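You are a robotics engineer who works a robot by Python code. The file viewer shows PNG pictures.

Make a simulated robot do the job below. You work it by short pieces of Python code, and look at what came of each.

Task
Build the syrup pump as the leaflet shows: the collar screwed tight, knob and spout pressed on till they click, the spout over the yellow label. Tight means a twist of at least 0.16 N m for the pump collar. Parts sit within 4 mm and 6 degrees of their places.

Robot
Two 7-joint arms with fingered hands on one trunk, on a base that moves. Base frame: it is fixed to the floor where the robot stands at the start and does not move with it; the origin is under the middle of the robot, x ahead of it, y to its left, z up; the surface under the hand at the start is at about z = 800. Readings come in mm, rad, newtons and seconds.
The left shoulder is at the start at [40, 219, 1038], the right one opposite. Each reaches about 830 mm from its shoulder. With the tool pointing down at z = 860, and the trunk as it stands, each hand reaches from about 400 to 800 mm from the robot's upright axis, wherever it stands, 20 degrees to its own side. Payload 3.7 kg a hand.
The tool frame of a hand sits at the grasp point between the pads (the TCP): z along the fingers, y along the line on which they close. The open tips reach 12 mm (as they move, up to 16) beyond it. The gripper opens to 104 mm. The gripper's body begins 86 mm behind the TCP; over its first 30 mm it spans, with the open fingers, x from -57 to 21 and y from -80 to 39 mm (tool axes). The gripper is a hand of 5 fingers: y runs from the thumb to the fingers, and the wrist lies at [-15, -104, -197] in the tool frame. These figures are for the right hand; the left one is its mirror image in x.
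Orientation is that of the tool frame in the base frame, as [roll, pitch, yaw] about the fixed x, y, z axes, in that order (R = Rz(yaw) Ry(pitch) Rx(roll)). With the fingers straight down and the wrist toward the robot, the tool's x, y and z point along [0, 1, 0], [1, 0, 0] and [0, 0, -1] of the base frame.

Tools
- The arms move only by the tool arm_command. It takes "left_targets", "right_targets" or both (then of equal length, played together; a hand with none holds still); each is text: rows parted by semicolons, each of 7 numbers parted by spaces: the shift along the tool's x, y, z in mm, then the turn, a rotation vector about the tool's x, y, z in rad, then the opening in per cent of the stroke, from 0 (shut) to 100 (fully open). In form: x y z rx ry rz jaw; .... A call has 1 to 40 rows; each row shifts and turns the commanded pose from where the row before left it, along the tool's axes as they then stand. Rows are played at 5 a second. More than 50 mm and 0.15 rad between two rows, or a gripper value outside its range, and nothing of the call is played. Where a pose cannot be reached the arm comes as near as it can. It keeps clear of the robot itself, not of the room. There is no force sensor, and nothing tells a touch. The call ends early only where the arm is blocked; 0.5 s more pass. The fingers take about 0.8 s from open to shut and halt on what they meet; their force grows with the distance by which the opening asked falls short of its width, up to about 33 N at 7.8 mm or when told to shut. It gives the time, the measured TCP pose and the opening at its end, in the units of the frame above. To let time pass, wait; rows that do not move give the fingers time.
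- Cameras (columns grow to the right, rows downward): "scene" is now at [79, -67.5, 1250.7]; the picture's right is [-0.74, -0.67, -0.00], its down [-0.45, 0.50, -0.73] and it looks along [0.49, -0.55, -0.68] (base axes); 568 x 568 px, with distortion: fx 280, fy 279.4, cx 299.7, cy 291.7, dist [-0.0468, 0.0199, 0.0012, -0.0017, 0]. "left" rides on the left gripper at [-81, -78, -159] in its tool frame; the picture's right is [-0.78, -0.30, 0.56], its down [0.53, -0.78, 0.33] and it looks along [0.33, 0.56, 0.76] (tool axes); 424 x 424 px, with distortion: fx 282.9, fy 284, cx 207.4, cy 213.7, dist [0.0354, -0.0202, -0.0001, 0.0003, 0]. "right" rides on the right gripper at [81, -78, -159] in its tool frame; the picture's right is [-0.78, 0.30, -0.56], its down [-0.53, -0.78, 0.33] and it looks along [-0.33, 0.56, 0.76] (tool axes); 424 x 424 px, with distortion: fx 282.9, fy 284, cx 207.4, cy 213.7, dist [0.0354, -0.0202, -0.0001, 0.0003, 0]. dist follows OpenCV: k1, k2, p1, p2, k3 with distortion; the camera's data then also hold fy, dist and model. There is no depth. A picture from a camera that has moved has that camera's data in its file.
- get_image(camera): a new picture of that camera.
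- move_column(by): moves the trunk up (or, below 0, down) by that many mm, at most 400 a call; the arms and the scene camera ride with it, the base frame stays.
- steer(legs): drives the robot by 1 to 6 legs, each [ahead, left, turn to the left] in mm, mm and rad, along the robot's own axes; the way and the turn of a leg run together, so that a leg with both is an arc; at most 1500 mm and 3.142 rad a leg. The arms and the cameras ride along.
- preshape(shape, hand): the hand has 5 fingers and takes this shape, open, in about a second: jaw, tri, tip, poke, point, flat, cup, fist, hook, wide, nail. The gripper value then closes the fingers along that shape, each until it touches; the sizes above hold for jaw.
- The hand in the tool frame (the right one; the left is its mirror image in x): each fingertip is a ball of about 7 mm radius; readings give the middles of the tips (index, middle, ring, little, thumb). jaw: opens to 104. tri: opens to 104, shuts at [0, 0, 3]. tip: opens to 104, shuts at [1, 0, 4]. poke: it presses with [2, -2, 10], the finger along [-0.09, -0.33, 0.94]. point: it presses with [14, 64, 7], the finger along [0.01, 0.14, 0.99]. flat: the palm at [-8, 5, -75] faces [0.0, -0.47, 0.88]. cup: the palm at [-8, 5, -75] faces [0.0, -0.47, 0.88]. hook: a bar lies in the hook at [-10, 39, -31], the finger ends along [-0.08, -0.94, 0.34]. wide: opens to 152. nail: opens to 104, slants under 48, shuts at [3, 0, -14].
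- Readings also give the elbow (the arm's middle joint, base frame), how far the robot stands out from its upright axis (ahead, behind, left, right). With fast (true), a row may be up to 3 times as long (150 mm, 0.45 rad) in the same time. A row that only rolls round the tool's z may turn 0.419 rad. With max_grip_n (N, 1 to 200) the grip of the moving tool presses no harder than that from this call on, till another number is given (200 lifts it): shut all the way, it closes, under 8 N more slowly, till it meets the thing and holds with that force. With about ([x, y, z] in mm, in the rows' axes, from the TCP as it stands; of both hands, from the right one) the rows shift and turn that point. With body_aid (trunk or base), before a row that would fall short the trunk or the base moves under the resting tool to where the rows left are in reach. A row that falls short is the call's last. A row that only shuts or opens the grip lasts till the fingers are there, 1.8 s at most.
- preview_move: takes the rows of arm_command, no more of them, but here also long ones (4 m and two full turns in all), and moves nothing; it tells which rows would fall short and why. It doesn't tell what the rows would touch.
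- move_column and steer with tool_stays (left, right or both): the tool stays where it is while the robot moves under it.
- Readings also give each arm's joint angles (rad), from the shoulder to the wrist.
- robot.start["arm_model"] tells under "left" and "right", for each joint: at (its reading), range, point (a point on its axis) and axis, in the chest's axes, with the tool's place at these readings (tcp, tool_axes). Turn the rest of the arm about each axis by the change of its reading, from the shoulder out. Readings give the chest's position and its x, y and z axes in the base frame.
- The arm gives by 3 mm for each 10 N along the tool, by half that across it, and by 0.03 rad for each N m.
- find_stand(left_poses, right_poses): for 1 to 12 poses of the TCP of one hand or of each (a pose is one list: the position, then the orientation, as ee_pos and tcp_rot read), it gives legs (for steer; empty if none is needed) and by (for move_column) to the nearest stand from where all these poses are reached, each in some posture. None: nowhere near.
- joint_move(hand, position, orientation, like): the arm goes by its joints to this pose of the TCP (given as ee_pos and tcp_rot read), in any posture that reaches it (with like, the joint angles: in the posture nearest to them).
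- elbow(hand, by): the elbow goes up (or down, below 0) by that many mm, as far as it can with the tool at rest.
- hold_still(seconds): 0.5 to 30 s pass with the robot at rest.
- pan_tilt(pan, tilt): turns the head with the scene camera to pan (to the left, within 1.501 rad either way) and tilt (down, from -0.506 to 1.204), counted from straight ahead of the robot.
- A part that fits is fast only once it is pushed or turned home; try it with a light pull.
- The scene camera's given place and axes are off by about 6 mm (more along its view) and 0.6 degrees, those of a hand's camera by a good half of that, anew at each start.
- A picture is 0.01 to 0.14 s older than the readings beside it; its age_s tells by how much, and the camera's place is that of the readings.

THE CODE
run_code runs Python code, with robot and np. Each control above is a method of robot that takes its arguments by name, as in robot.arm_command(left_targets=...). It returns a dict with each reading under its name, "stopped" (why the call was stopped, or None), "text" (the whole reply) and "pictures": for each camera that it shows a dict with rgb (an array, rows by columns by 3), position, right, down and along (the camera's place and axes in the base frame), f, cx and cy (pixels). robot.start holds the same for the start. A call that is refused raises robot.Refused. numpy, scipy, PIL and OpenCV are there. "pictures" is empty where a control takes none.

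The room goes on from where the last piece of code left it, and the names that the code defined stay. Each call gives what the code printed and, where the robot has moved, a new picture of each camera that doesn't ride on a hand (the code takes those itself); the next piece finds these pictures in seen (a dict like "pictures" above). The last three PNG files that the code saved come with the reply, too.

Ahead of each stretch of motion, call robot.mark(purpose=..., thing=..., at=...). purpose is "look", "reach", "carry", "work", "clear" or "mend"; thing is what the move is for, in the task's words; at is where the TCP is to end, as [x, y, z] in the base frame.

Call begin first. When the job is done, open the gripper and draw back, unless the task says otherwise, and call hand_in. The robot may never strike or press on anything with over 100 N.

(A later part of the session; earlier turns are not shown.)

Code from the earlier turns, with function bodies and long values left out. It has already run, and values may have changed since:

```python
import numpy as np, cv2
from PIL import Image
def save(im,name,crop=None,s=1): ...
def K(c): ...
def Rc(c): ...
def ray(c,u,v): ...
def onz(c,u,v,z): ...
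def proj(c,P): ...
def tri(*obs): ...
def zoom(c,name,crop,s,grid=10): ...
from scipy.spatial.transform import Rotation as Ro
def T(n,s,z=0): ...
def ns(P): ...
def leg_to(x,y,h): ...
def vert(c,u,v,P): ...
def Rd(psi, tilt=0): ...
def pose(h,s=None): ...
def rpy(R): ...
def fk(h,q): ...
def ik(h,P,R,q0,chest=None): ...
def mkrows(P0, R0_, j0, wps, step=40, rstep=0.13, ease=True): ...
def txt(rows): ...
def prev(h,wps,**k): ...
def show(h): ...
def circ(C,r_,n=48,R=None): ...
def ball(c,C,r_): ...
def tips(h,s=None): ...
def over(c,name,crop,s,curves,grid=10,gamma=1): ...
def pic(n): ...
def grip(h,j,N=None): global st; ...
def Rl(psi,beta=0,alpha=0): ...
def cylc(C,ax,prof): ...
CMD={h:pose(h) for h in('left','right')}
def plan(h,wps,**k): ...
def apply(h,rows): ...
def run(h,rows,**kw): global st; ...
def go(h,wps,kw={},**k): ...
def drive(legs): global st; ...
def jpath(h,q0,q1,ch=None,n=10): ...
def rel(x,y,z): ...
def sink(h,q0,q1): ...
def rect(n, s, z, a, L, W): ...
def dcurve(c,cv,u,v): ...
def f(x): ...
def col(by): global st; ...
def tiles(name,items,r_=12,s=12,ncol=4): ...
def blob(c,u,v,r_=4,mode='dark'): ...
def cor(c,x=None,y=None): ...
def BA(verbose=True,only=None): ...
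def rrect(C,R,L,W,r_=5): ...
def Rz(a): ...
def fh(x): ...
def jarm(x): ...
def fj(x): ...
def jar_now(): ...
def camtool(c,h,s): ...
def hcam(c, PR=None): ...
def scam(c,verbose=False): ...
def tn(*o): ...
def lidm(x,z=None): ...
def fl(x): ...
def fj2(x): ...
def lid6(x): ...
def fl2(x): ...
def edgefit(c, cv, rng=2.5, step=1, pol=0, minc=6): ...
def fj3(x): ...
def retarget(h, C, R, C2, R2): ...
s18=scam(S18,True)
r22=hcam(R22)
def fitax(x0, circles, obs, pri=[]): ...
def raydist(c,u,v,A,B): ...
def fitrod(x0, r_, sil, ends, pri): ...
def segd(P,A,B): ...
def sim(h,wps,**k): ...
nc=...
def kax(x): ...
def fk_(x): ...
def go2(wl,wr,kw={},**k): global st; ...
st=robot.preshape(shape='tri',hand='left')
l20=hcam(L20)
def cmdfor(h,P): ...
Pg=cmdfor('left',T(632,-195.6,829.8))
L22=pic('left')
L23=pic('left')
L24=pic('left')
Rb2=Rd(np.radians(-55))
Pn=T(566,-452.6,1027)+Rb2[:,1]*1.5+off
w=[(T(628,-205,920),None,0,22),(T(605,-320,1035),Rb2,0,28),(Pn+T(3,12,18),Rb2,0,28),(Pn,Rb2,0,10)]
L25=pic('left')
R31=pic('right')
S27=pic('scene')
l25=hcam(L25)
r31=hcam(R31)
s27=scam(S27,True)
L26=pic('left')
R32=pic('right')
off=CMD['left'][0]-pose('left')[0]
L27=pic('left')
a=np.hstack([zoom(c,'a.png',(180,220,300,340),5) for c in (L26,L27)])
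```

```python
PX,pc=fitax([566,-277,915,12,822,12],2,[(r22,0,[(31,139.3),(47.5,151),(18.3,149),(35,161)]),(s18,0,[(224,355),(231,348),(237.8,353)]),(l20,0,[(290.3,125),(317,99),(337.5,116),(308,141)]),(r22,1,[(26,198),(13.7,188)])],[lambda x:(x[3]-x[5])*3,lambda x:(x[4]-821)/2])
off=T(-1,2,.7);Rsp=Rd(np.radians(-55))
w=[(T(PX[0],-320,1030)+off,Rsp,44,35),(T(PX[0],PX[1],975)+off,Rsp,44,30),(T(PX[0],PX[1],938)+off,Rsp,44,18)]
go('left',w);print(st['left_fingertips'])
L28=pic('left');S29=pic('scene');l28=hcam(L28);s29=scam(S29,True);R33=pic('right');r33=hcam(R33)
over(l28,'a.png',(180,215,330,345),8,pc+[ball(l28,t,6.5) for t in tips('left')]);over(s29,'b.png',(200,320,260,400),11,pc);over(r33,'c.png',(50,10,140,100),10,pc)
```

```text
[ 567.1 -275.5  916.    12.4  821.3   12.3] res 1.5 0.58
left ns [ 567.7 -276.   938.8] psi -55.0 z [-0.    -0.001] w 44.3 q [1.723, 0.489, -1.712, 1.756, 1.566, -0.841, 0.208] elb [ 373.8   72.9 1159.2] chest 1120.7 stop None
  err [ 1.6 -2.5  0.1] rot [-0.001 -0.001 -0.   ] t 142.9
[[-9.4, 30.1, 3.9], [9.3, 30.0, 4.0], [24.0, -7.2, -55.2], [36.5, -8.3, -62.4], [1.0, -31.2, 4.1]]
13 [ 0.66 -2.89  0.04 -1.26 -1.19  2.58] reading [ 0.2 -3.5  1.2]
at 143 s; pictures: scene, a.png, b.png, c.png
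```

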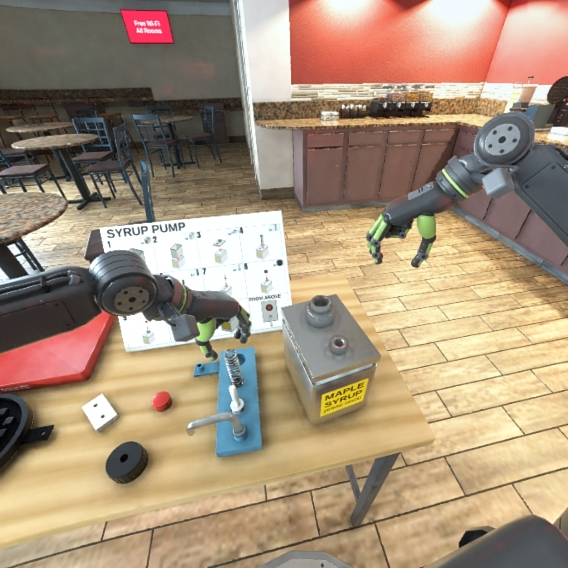

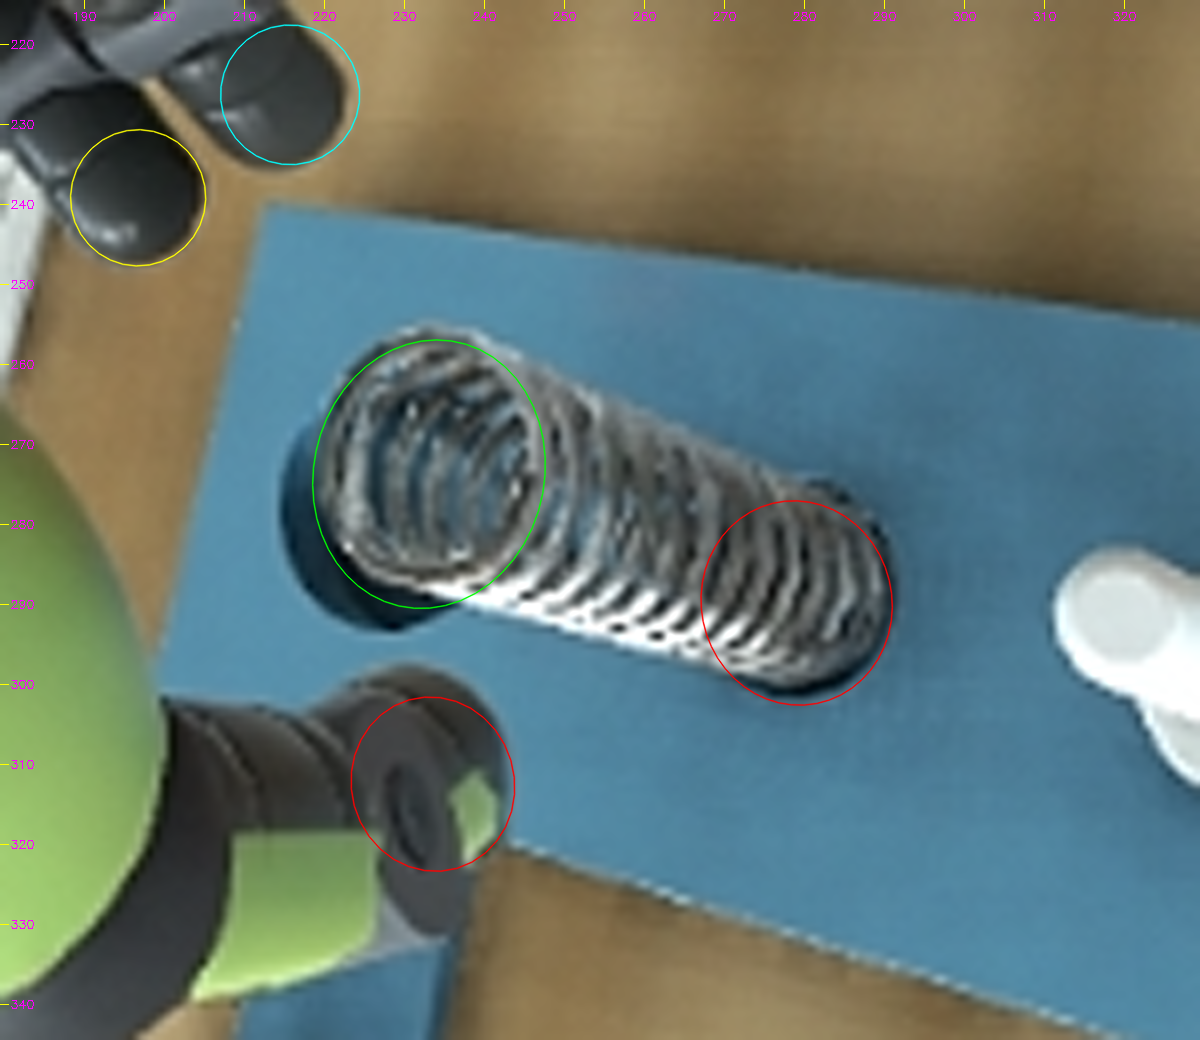

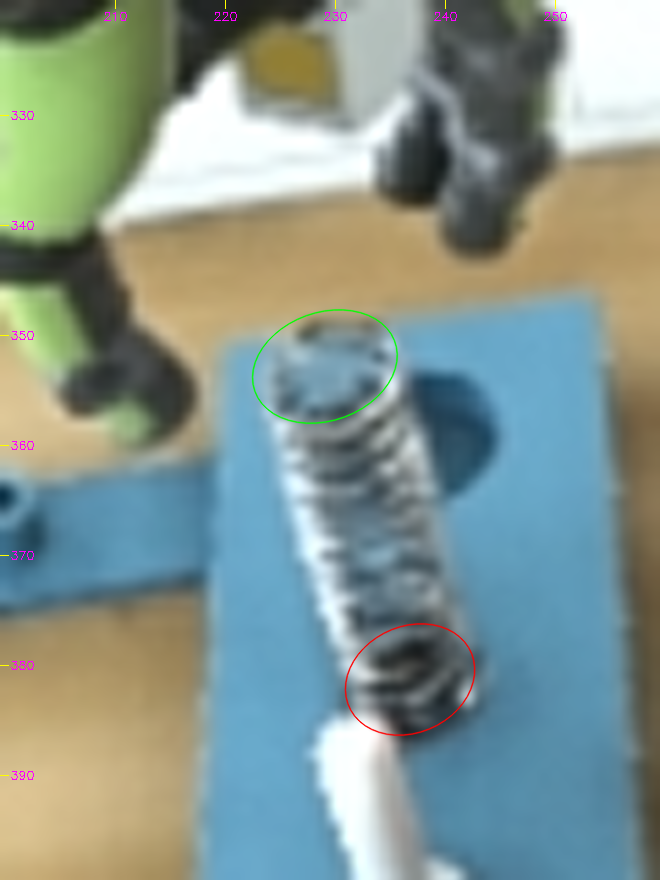

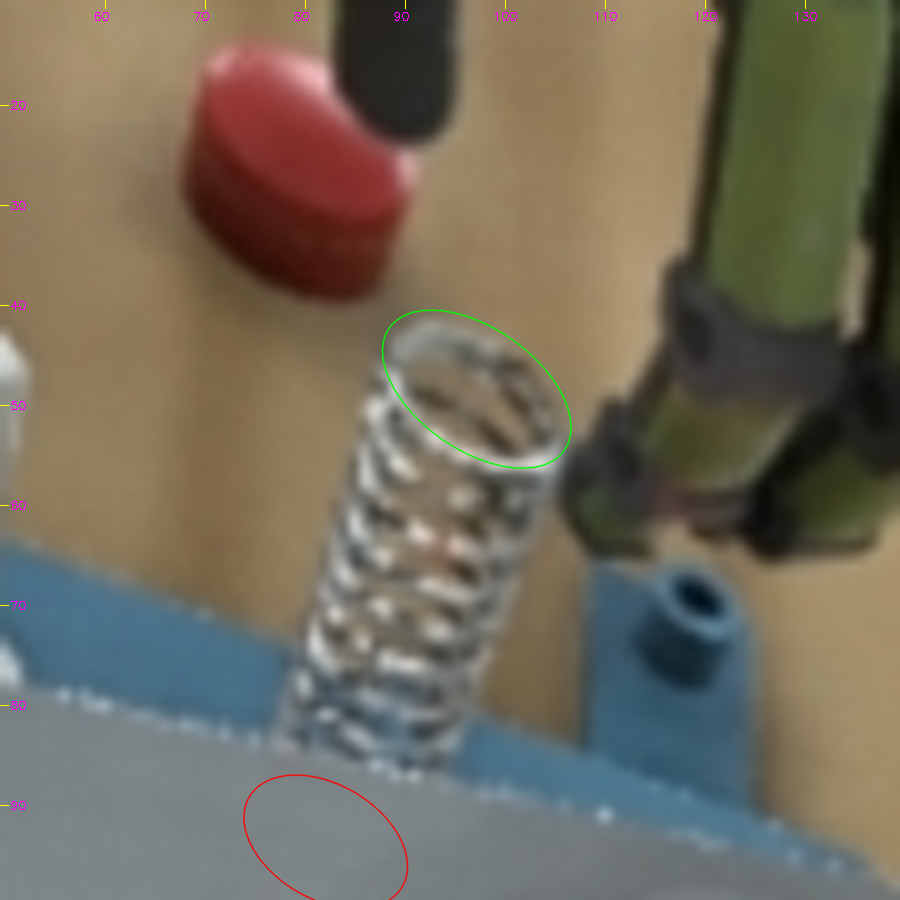

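```python
Pg=cmdfor('left',T(567.8,-276.9,910.5))
go('left',[(Pg,None,38,10)])
run('left',[[0,0,0,0,0,0,0]],max_grip_n=5);print(st['left_fingertips'])
L29=pic('left')
robot.mark(purpose="carry",thing="spring",at=list(map(float,T(566,-452.6,1024))))
go('left',[(Pg+[0,0,26],None,0,6)]);print(st['left_fingertips'])
L30=pic('left');S30=pic('scene')
a=np.hstack([zoom(c,'a.png',(185,225,305,325),6) for c in (L29,L30)]);Image.fromarray(a).save('a.png');zoom(S30,'b.png',(200,320,260,400),10)
```

```text
left ns [ 567.6 -277.9  910.3] psi -55.0 z [-0.    -0.001] w 39.2 q [1.672, 0.487, -1.737, 1.758, 1.501, -0.801, 0.225] elb [ 374.7   71.5 1146.9] chest 1120.7 stop None
  err [ 1.5 -3.4 -0.1] rot [-0.001 -0.001 -0.   ] t 144.1
left ns [ 567.8 -277.8  910.6] psi -55.0 z [-0.    -0.001] w 17.6 q [1.672, 0.487, -1.737, 1.758, 1.501, -0.801, 0.225] elb [ 374.7   71.5 1146.9] chest 1120.7 stop None
  err [ 1.7 -3.3  0.2] rot [-0.001 -0.001 -0.   ] t 145.4
[[-9.0, 15.9, 4.0], [7.8, 14.3, 3.7], [25.4, -6.4, -55.9], [36.5, -8.3, -62.4], [-0.6, -19.7, 3.0]]
left ns [ 567.4 -277.5  936.5] psi -55.0 z [-0.    -0.001] w 15.8 q [1.724, 0.487, -1.724, 1.758, 1.56, -0.829, 0.215] elb [ 372.3   70.9 1162. ] chest 1120.8 stop None
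  err [ 1.3 -3.   0.1] rot [-0.001 -0.001 -0.   ] t 147.2
[[-9.0, 15.9, 4.0], [8.8, 13.0, 3.9], [25.1, -5.1, -63.7], [35.5, -5.6, -68.6], [-0.6, -19.7, 3.0]]
at 147 s; pictures: scene, a.png, b.png
```

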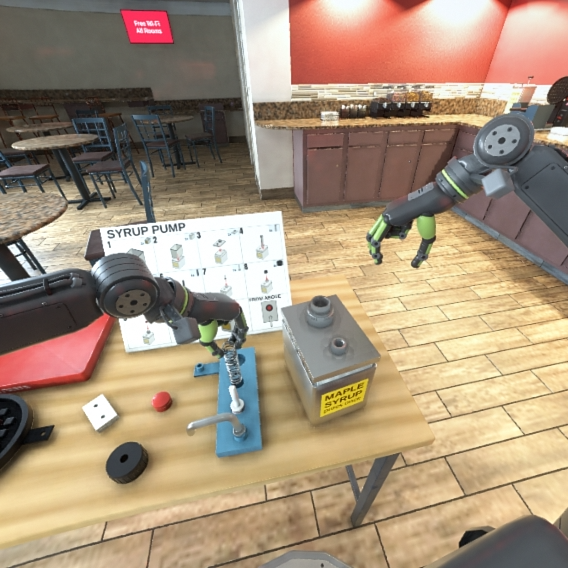

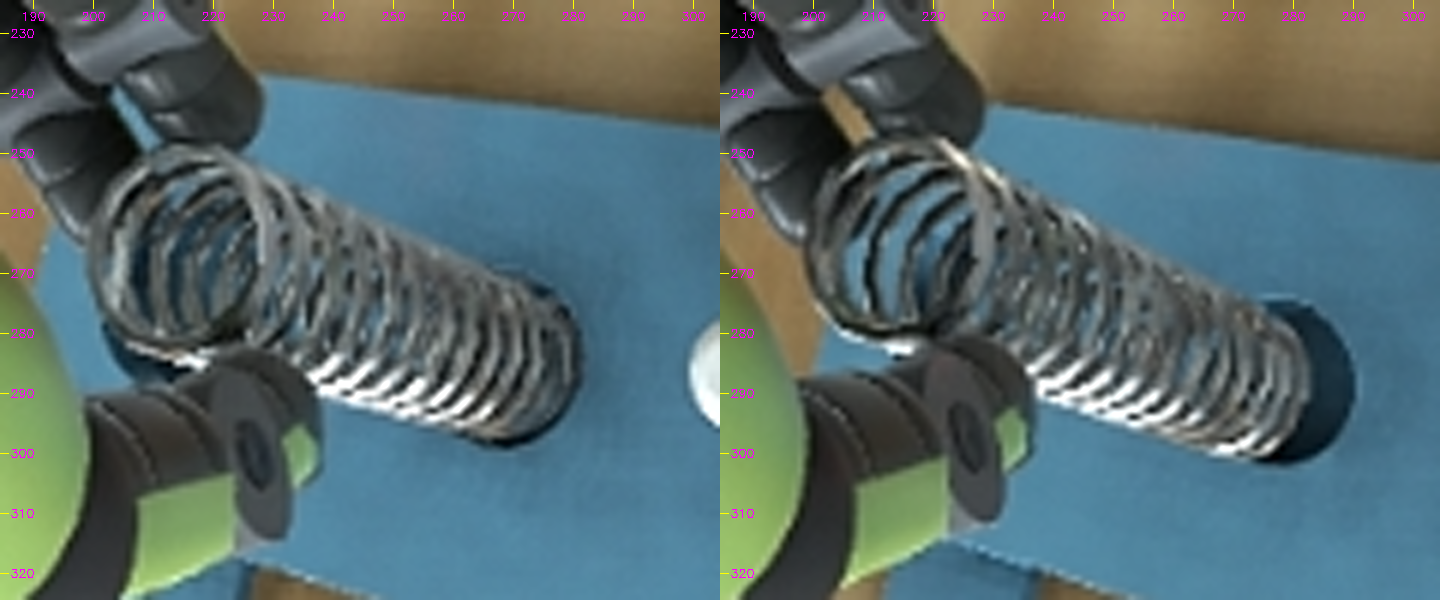

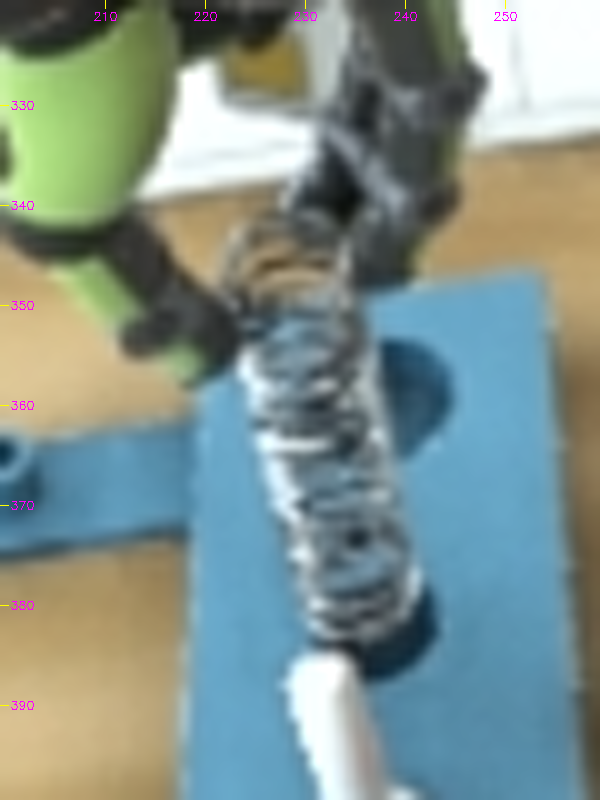

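```python
off=T(-1.3,3,.5)
w=[(T(567,-295,1100)+off,None,0,30),(T(567,-340,1140)+off,None,0,28),(T(566.5,-442,1140)+off,None,0,28),(T(566.5,-454,1126)+off,None,0,9)]
sim('left',w);go('left',w)
L31=pic('left');R34=pic('right');S31=pic('scene');l31=hcam(L31);r34=hcam(R34);s31=scam(S31,True)
over(l31,'a.png',(190,235,320,325),8,nc[:2]);over(r34,'b.png',(85,0,215,150),7,nc[:2]);over(s31,'c.png',(295,225,350,330),10,nc[:2])
```

```text
18 [ 2.05 -0.06 -1.53  1.2   1.87 -1.11  0.24] 0.0 [ 391.3  -98.4 1265.5] [ 517.6 -356.8 1323.6] {'neck': 306, 'lidFL': 298, 'lidFR': 393, 'sock': 325, 'lidBL': 287}
left ns [ 566.5 -452.9 1125.8] psi -55.0 z [-0.    -0.001] w 15.7 q [2.035, -0.066, -1.508, 1.194, 1.85, -1.127, 0.239] elb [ 389.4  -98.8 1259.1] chest 1118.0 stop None
  err [ 1.3 -1.9 -0.7] rot [-0.001 -0.001 -0.   ] t 151.3
14 [ 0.18 -4.02 -1.78 -1.22 -1.14  3.72] reading [-0.2 -4.7 -0.7]
at 151 s; pictures: scene, a.png, b.png, c.png
```

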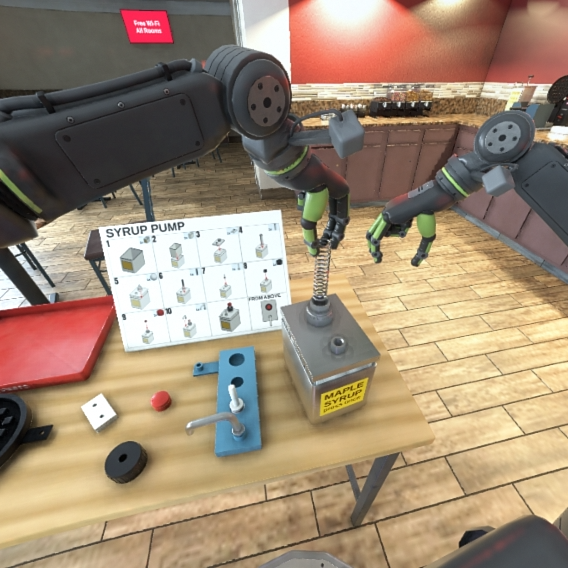

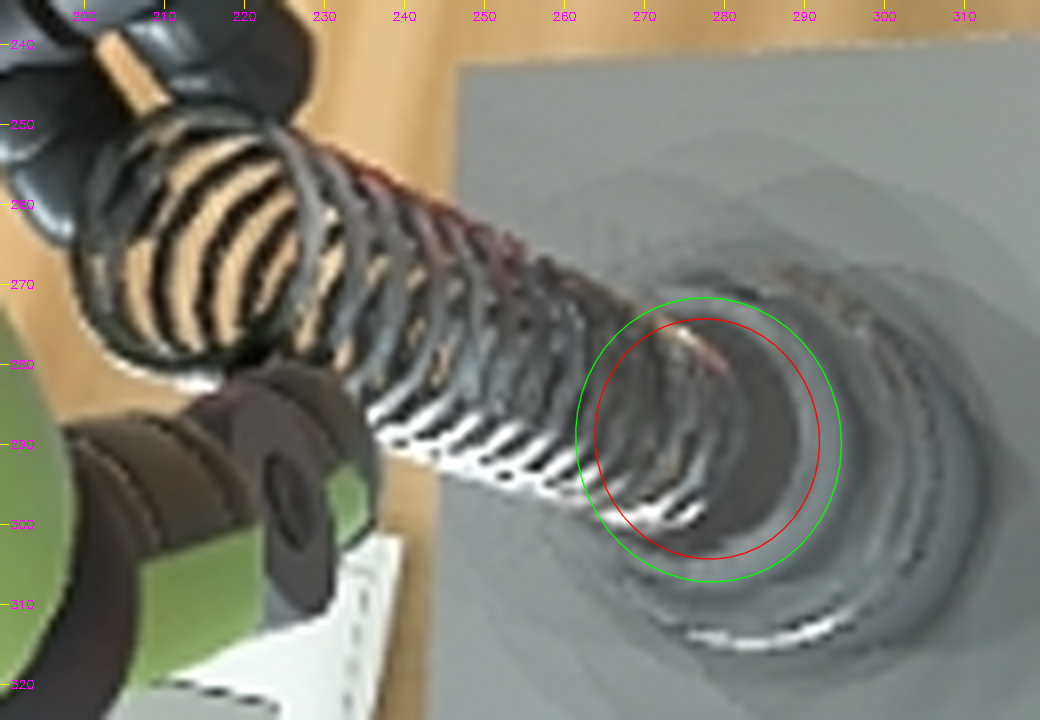

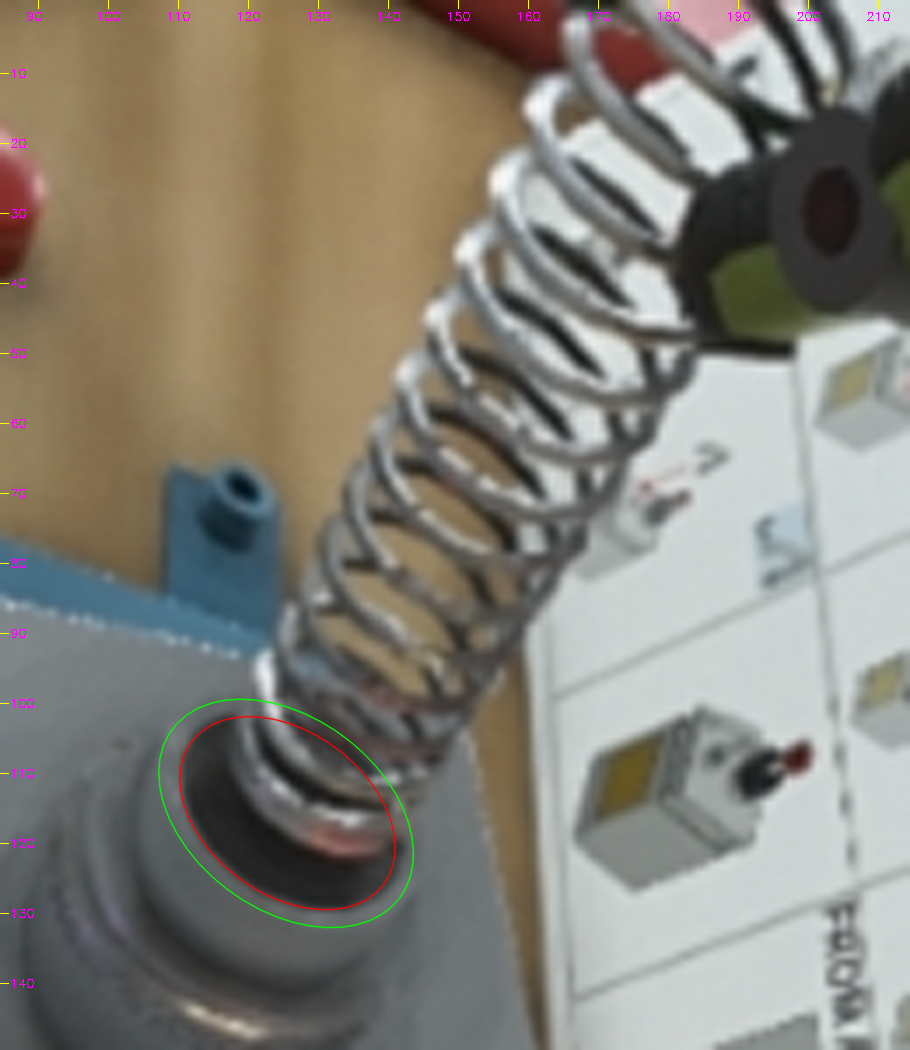

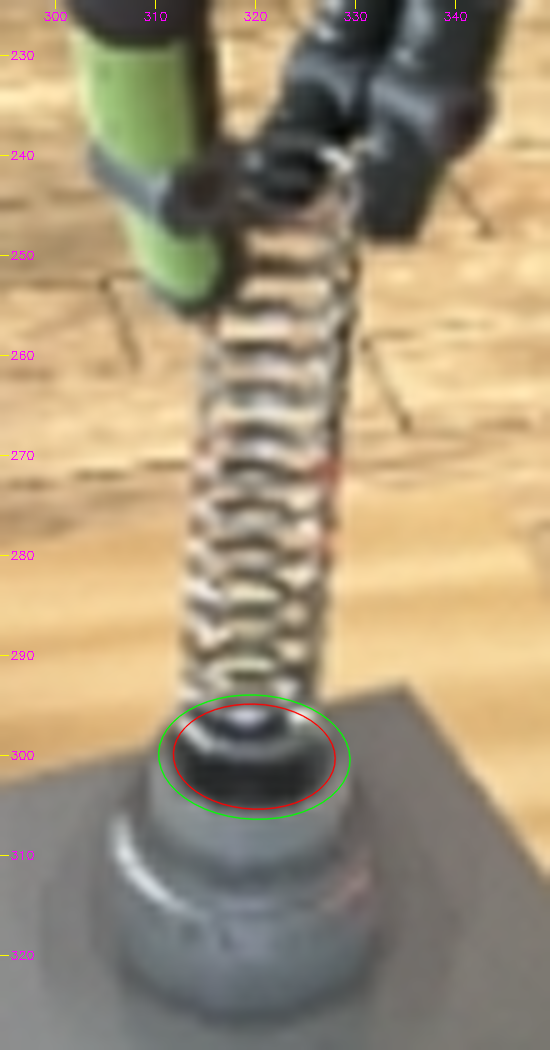

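```python
def anchor(c,P,duv=None,uv=None):
    # turn the camera a little so that P falls on the seen pixel
    p0=proj(c,P)[0];uv=p0+duv if uv is None else np.array(uv)
    a=ray(c,*uv)[1];b=ray(c,*p0)[1];D=Ro.from_rotvec(np.cross(a,b)).as_matrix();d=dict(c)
    for k_ in('right','down','along'): d[k_]=D@c[k_]
    return d
NECK=T(566,-452.6,1011.6)
la=anchor(l31,NECK,[-2.3,-.6]);ra=anchor(r34,NECK,[-1.2,0.]);sa=anchor(s31,NECK,[-.7,0.])
x,cv=fitrod([566,-452,1021,566,-452,1131],12.2,[(ra,[(117.7,103),(140.5,53),(154.3,25),(145.5,113),(168,79),(183.7,54)]),(sa,[(312.3,292),(315.3,260),(326.3,292),(330,258)]),(la,[(238,255.5),(275,276),(245,294),(268,300)])],[(ra,0,[(134,122.3),(122,116)]),(sa,0,[(319,300)]),(la,0,[(283,288)]),(la,1,[(198.7,265),(215,246.7),(230.5,263),(214,281.5)])],[])
over(la,'a.png',(190,235,320,325),7,nc[:2]+cv);over(ra,'b.png',(85,0,215,150),6,nc[:2]+cv);over(sa,'c.png',(295,225,350,330),8,nc[:2]+cv)
```

```text
[ 567.9 -452.4 1020.8  565.7 -454.9 1127.    12.3] [-0.5  0.3 -0.  -0.2  0.4  0.3 -0.2 -2.  -0.   0.4  0.1 -0.4  1.  -0.2  0.1 -0.4 -0.   0.8  0.7 -0.7  0.3 -0.1  0.1]
at 151 s; pictures: a.png, b.png, c.png
```

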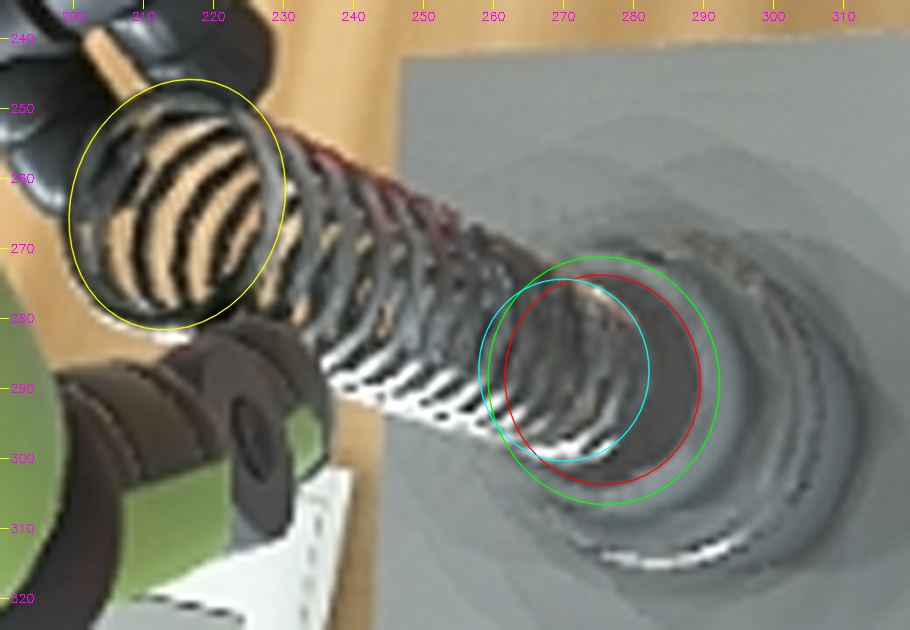

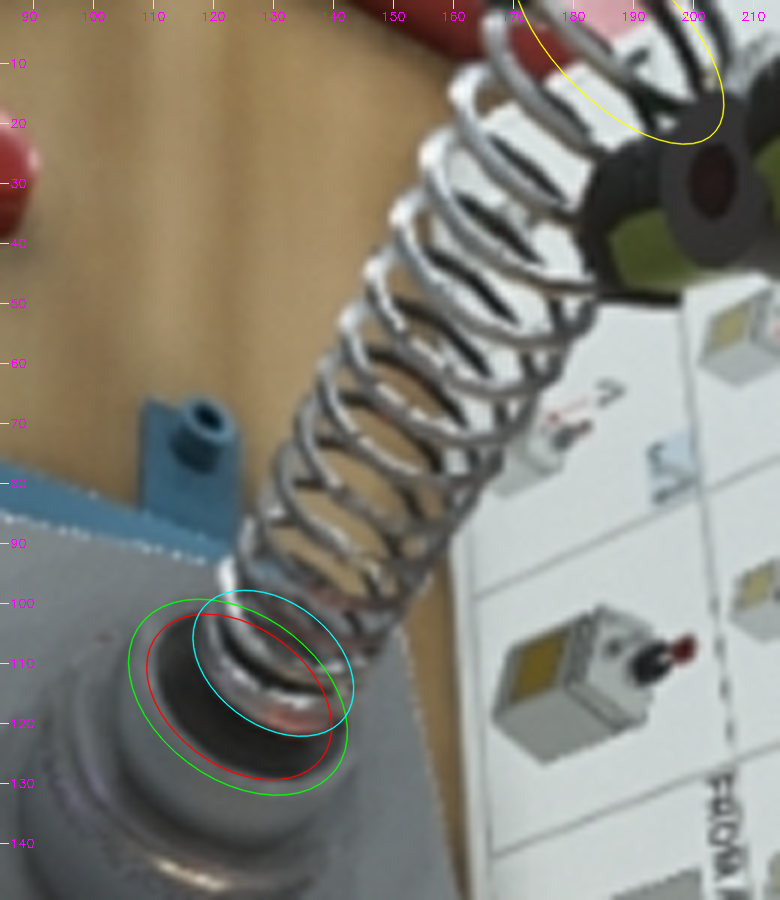

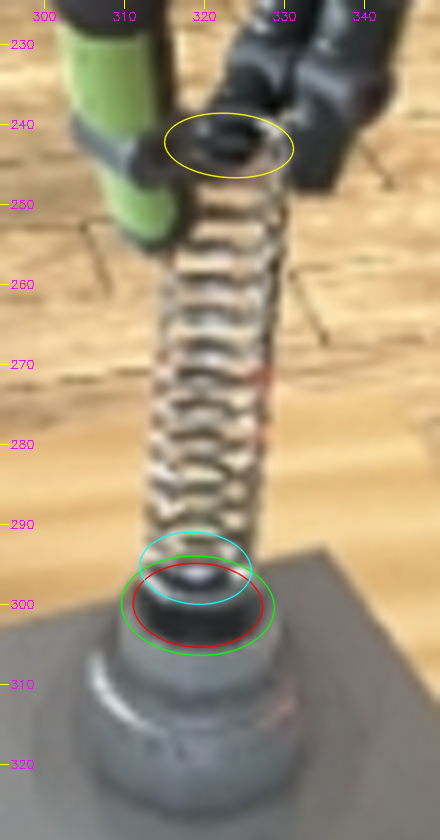

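```python
def frame_from_axis(a):
    a=a/np.linalg.norm(a);return Ro.from_rotvec(np.cross([0,0,1.],a)).as_matrix()
A,B=T(*x[:3]),T(*x[3:6])
Pn,Rn=retarget('left',A,frame_from_axis(B-A),T(565.8,-452.6,1016),np.eye(3))
go('left',[(Pn,Rn,0,4),(Pn-[0,0,17],Rn,0,4.5)],rstep=.02)
L32=pic('left');R35=pic('right')
zoom(L32,'a.png',(190,235,320,325),7);zoom(R35,'b.png',(85,0,215,150),6)
```

```text
left ns [ 568.7 -452.2 1104.8] psi -55.1 z [-0.021 -0.017] w 15.7 q [1.998, -0.042, -1.536, 1.239, 1.845, -1.08, 0.257] elb [ 395.2  -89.5 1250.4] chest 1118.4 stop None
  err [ 3.4 -3.5  0.1] rot [0.006 0.004 0.002] t 153.5
at 154 s; pictures: scene, a.png, b.png
```

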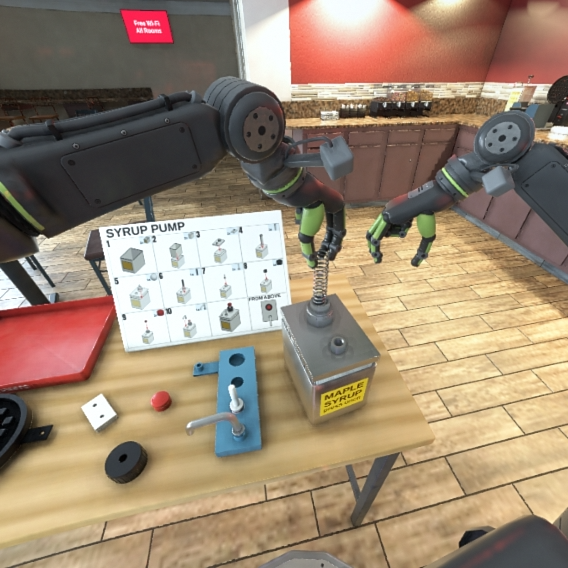

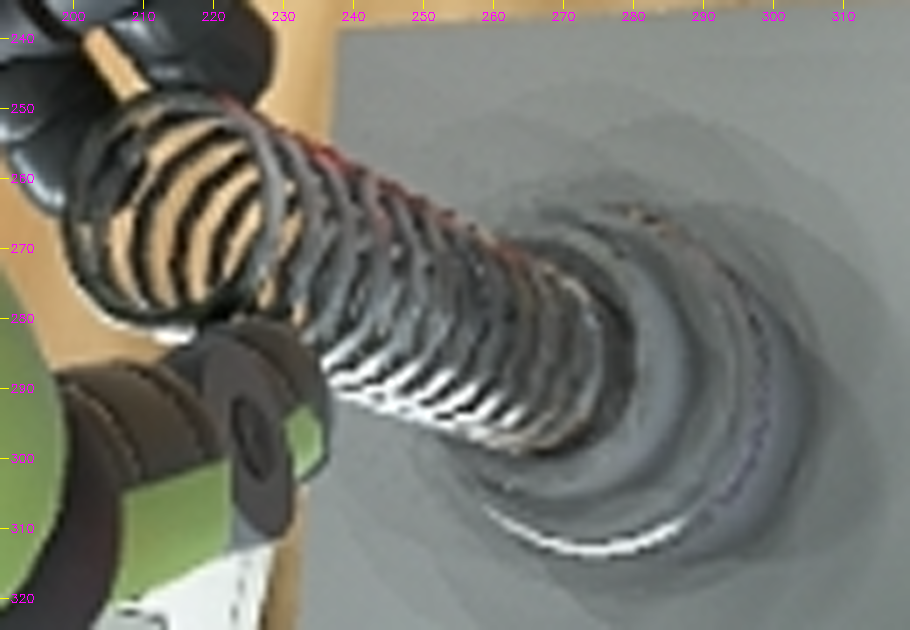

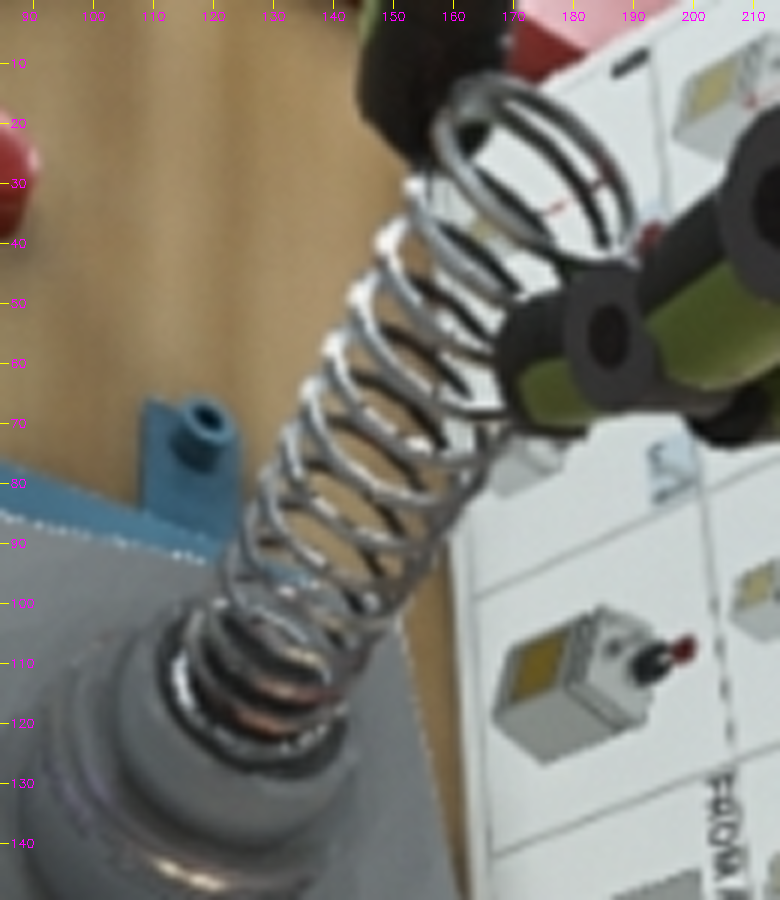

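```python
Pg=CMD['left'][0]+T(-1.5,0,0)
go('left',[(np.r_[Pg[:2],1040],None,0,15),(np.r_[Pg[:2],1024],None,0,7)])
R36=pic('right')
run('left',[[0,0,0,0,0,0,40]])
L33=pic('left');R37=pic('right')
a=np.hstack([zoom(c,'a.png',(80,50,190,160),6) for c in (R36,R37)]);Image.fromarray(a).save('a.png');zoom(L33,'b.png',(180,220,300,340),7)
```

```text
left ns [ 566.8 -453.3 1024.2] psi -55.1 z [-0.02  -0.018] w 16.3 q [1.894, -0.014, -1.642, 1.379, 1.716, -0.929, 0.356] elb [ 407.3  -81.5 1220.9] chest 1119.2 stop None
  err [ 3.  -4.6  0.2] rot [0.004 0.004 0.002] t 155.8
left ns [ 566.3 -452.2 1023.6] psi -55.1 z [-0.021 -0.017] w 42.5 q [1.892, -0.014, -1.644, 1.379, 1.716, -0.929, 0.356] elb [ 406.9  -79.6 1218.4] chest 1119.1 stop None
  err [ 2.5 -3.5 -0.4] rot [0.006 0.004 0.002] t 157.3
at 157 s; pictures: scene, a.png, b.png
```

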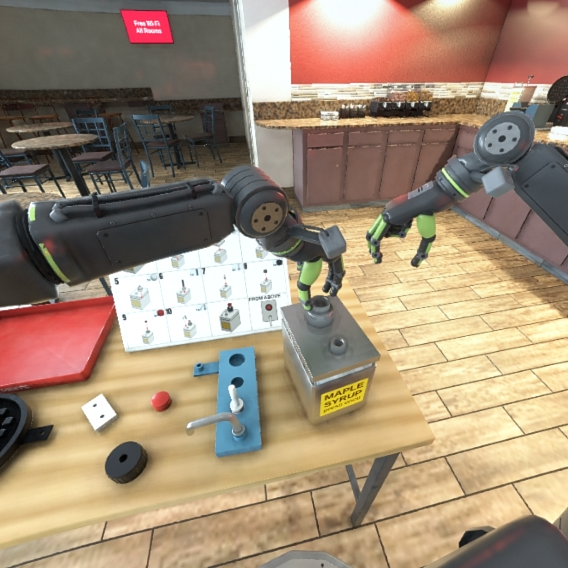

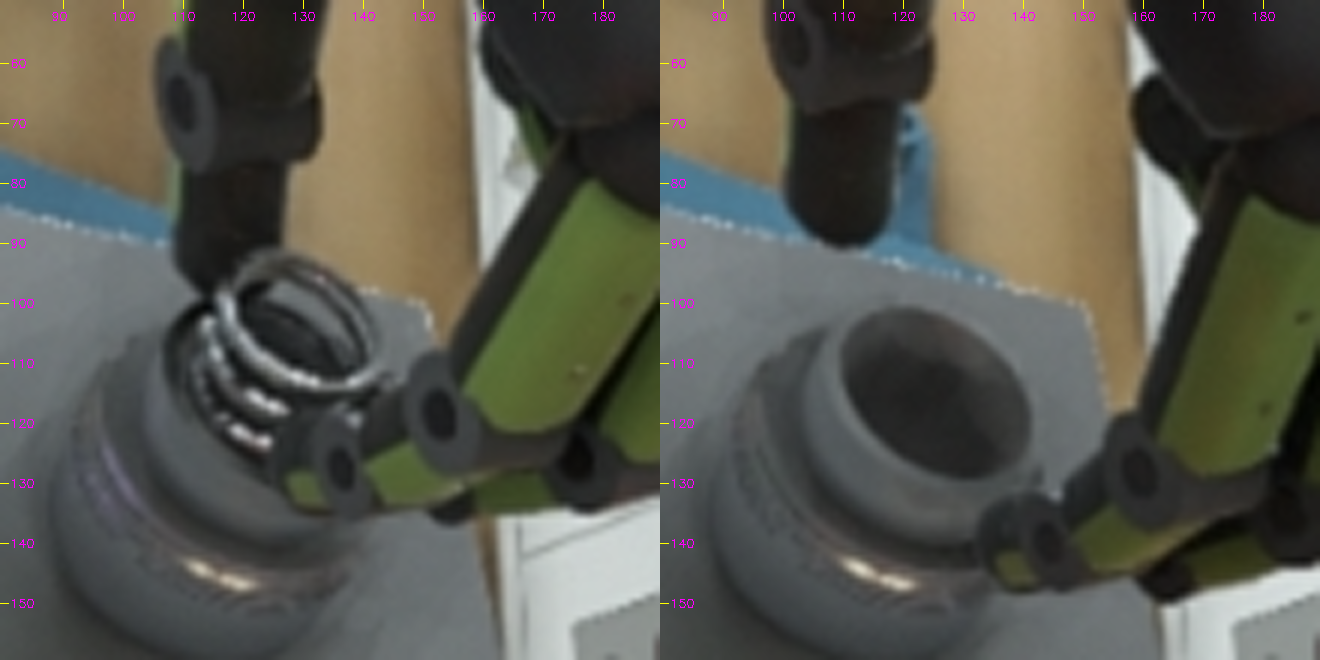

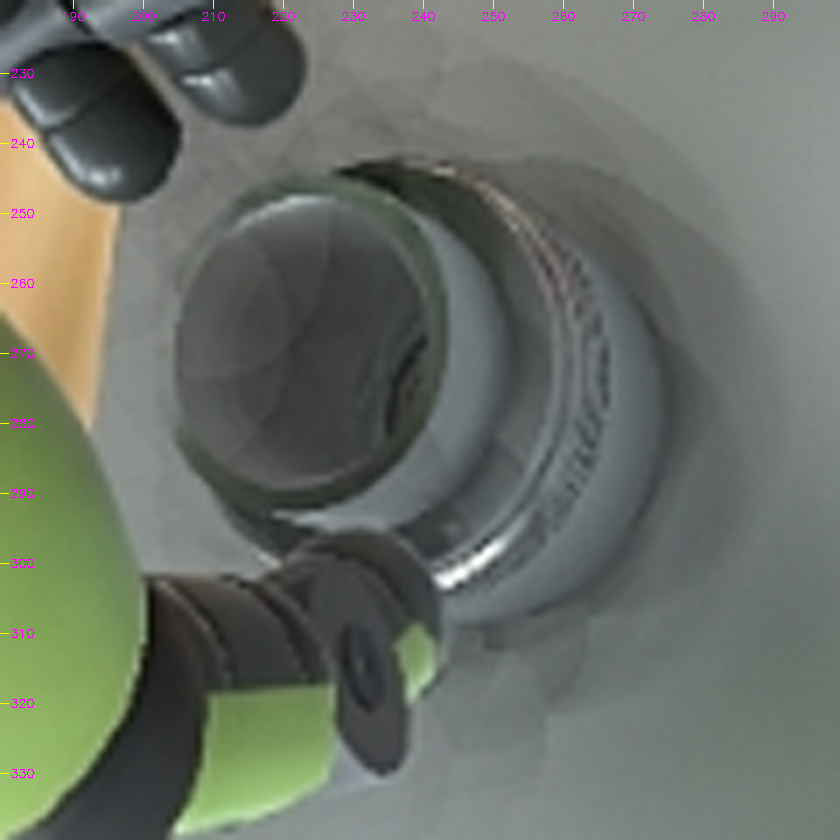

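```python
robot.mark(purpose="reach",thing="plunger",at=list(map(float,T(508.8,-273.2,886))))
off=T(-1.5,2.7,.3)
w=[(T(562,-440,1055)+off,Rsp,38,25),(T(520,-320,1035)+off,Rsp,34,35),(T(509,-273.2,965)+off,Rsp,34,30),(T(509,-273.2,914)+off,Rsp,34,20)]
go('left',w);print(st['left_fingertips'])
L34=pic('left');S32=pic('scene');l34=hcam(L34);s32=scam(S32,True);R38=pic('right');r38=hcam(R38)
pcv=[circ(T(508.8,-273.2,891),6),circ(T(508.8,-273.2,833),13.5),circ(T(508.8,-273.2,822),13.5)]
over(l34,'a.png',(180,215,330,345),8,pcv+[ball(l34,t,6.5) for t in tips('left')]);over(s32,'b.png',(205,360,265,450),10,pcv);over(r38,'c.png',(10,10,90,100),10,pcv)
```

```text
left ns [ 508.8 -273.4  913.6] psi -55.2 z [-0.     0.005] w 35.7 q [1.775, 0.555, -1.829, 2.005, 1.386, -0.766, 0.464] elb [ 360.5   90.3 1171.9] chest 1119.3 stop None
  err [ 1.3 -2.9 -0.7] rot [0.005 0.003 0.003] t 160.6
[[-9.2, 25.4, 4.0], [9.2, 24.7, 4.8], [24.5, -7.1, -55.0], [36.0, -7.9, -61.1], [0.0, -26.6, 2.4]]
12 [ 0.46 -2.8  -0.5  -0.98 -1.08  2.6 ] reading [ 0.  -3.4  0.6]
at 161 s; pictures: scene, a.png, b.png, c.png
```

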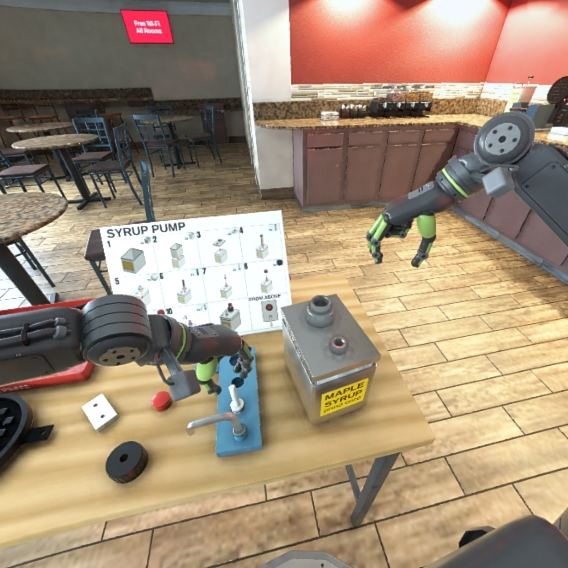

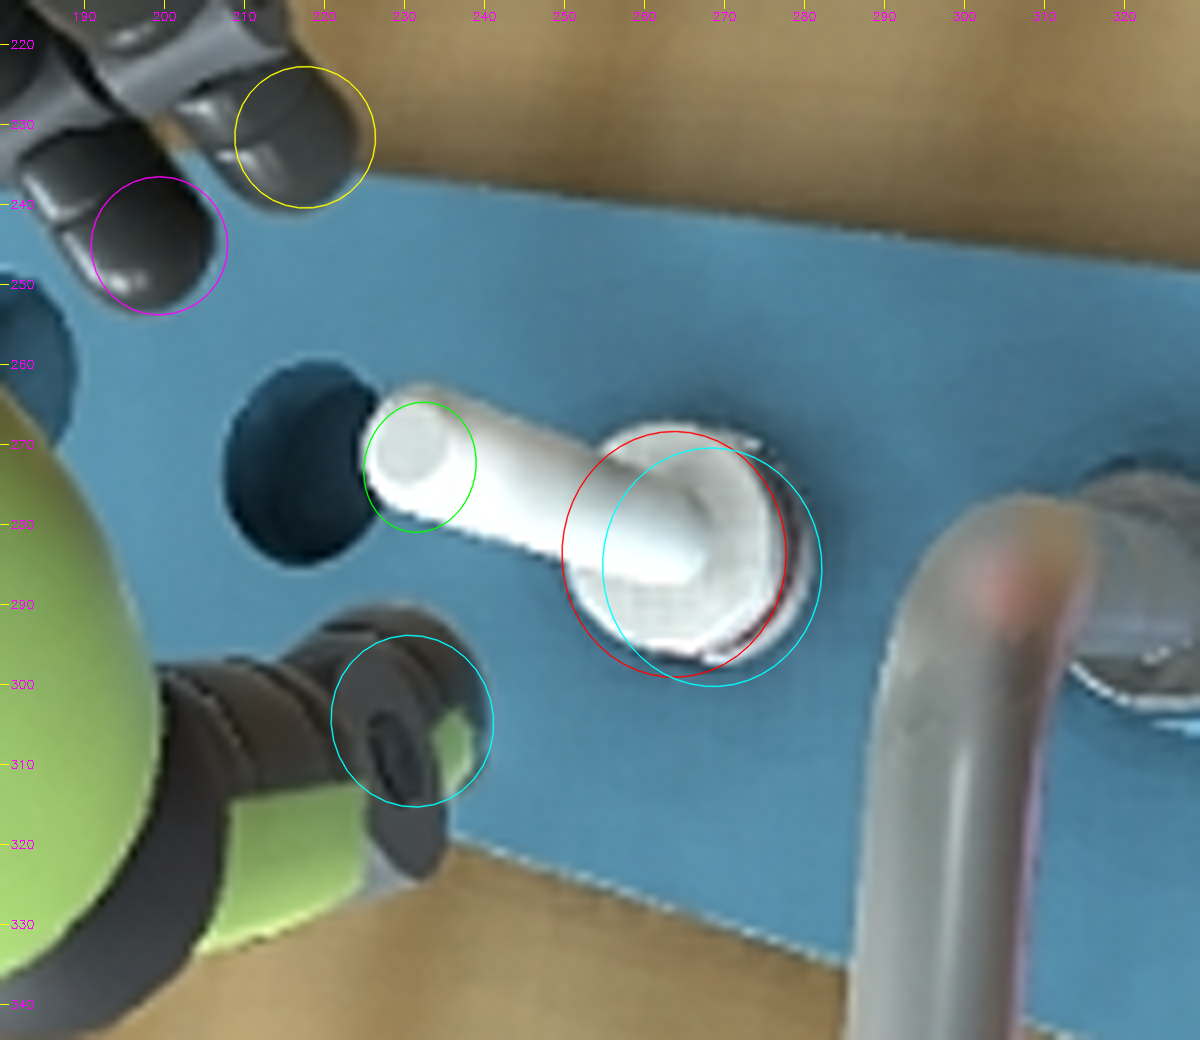

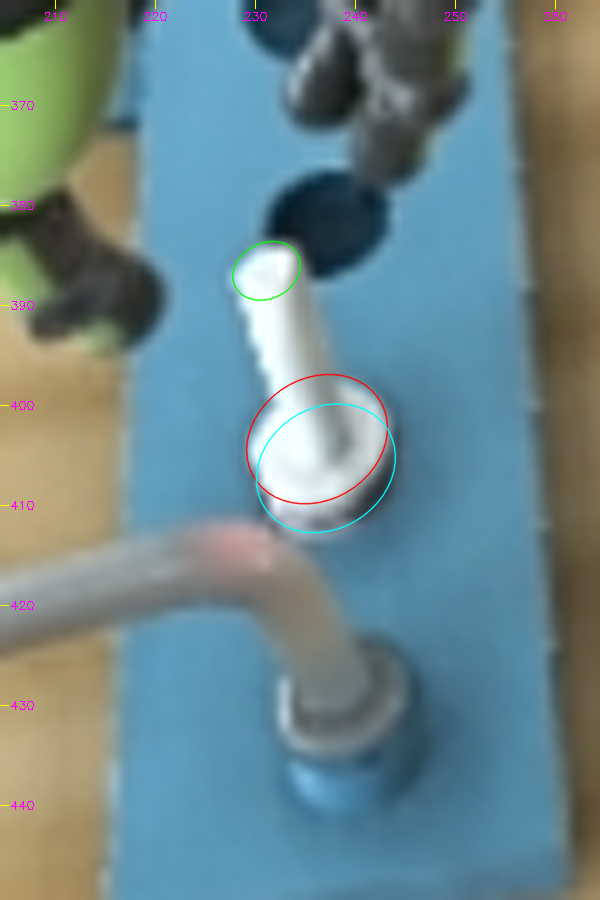

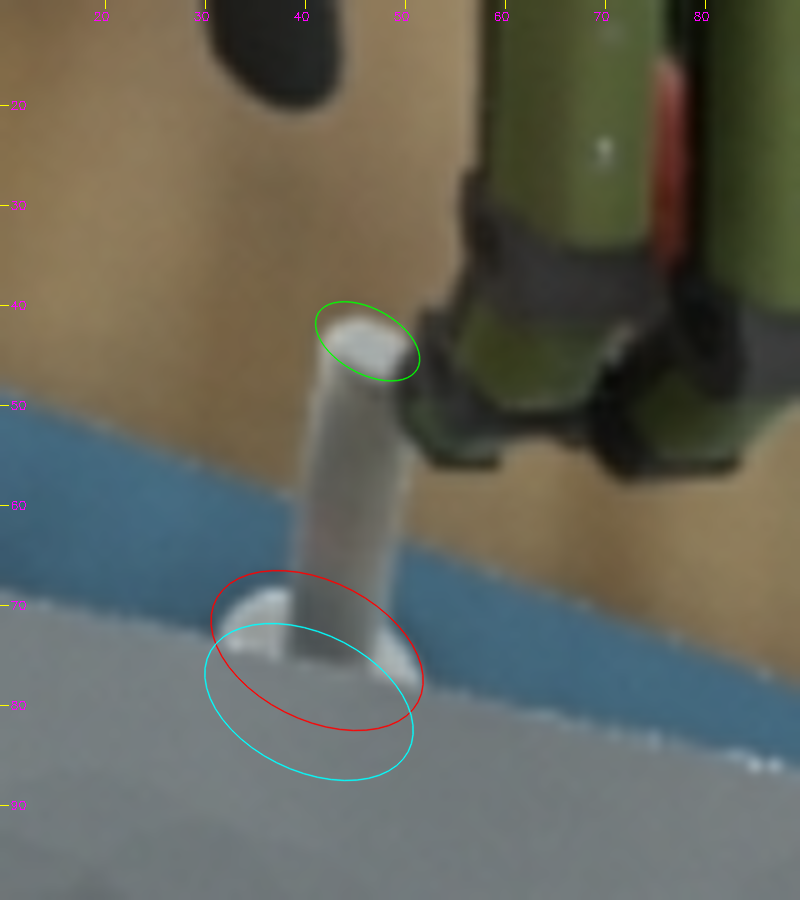

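```python
Pg=cmdfor('left',T(509.6,-274.8,885))
go('left',[(Pg,None,26,10)])
run('left',[[0,0,0,0,0,0,0]],max_grip_n=4);print(st['left_fingertips'])
L35=pic('left')
robot.mark(purpose="carry",thing="plunger",at=list(map(float,T(566,-452.6,1030))))
go('left',[(Pg+[0,0,26],None,0,6)]);print(st['left_fingertips'])
L36=pic('left');S33=pic('scene')
a=np.hstack([zoom(c,'a.png',(185,225,295,315),6) for c in (L35,L36)]);Image.fromarray(a).save('a.png');zoom(S33,'b.png',(205,360,265,430),11)
```

```text
left ns [ 511.8 -273.8  886.8] psi -55.2 z [-0.002  0.004] w 27.8 q [1.712, 0.546, -1.855, 1.993, 1.299, -0.735, 0.49] elb [ 364.8   89.4 1155.4] chest 1119.3 stop None
  err [ 3.5 -1.9  1.1] rot [0.005 0.001 0.003] t 161.9
left ns [ 511.7 -273.8  886.9] psi -55.2 z [-0.002  0.004] w 5.0 q [1.712, 0.546, -1.855, 1.993, 1.299, -0.737, 0.49] elb [ 364.8   89.4 1155.4] chest 1119.3 stop None
  err [ 3.4 -1.9  1.2] rot [0.005 0.001 0.003] t 163.6
[[-8.8, 8.2, 3.8], [8.5, 6.9, 3.8], [24.7, -5.8, -60.0], [35.9, -7.7, -65.9], [-0.7, -12.4, 3.6]]
left ns [ 511.4 -275.   912.4] psi -55.2 z [-0.     0.005] w 5.1 q [1.775, 0.55, -1.838, 2.0, 1.384, -0.757, 0.466] elb [ 361.2   89.  1171.7] chest 1118.9 stop None
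  err [ 3.1 -3.1  0.7] rot [0.005 0.003 0.003] t 165.3
[[-8.8, 8.2, 3.8], [8.5, 6.9, 3.8], [24.7, -5.8, -60.0], [36.6, -7.1, -66.1], [-0.7, -12.4, 3.6]]
at 165 s; pictures: scene, a.png, b.png
```

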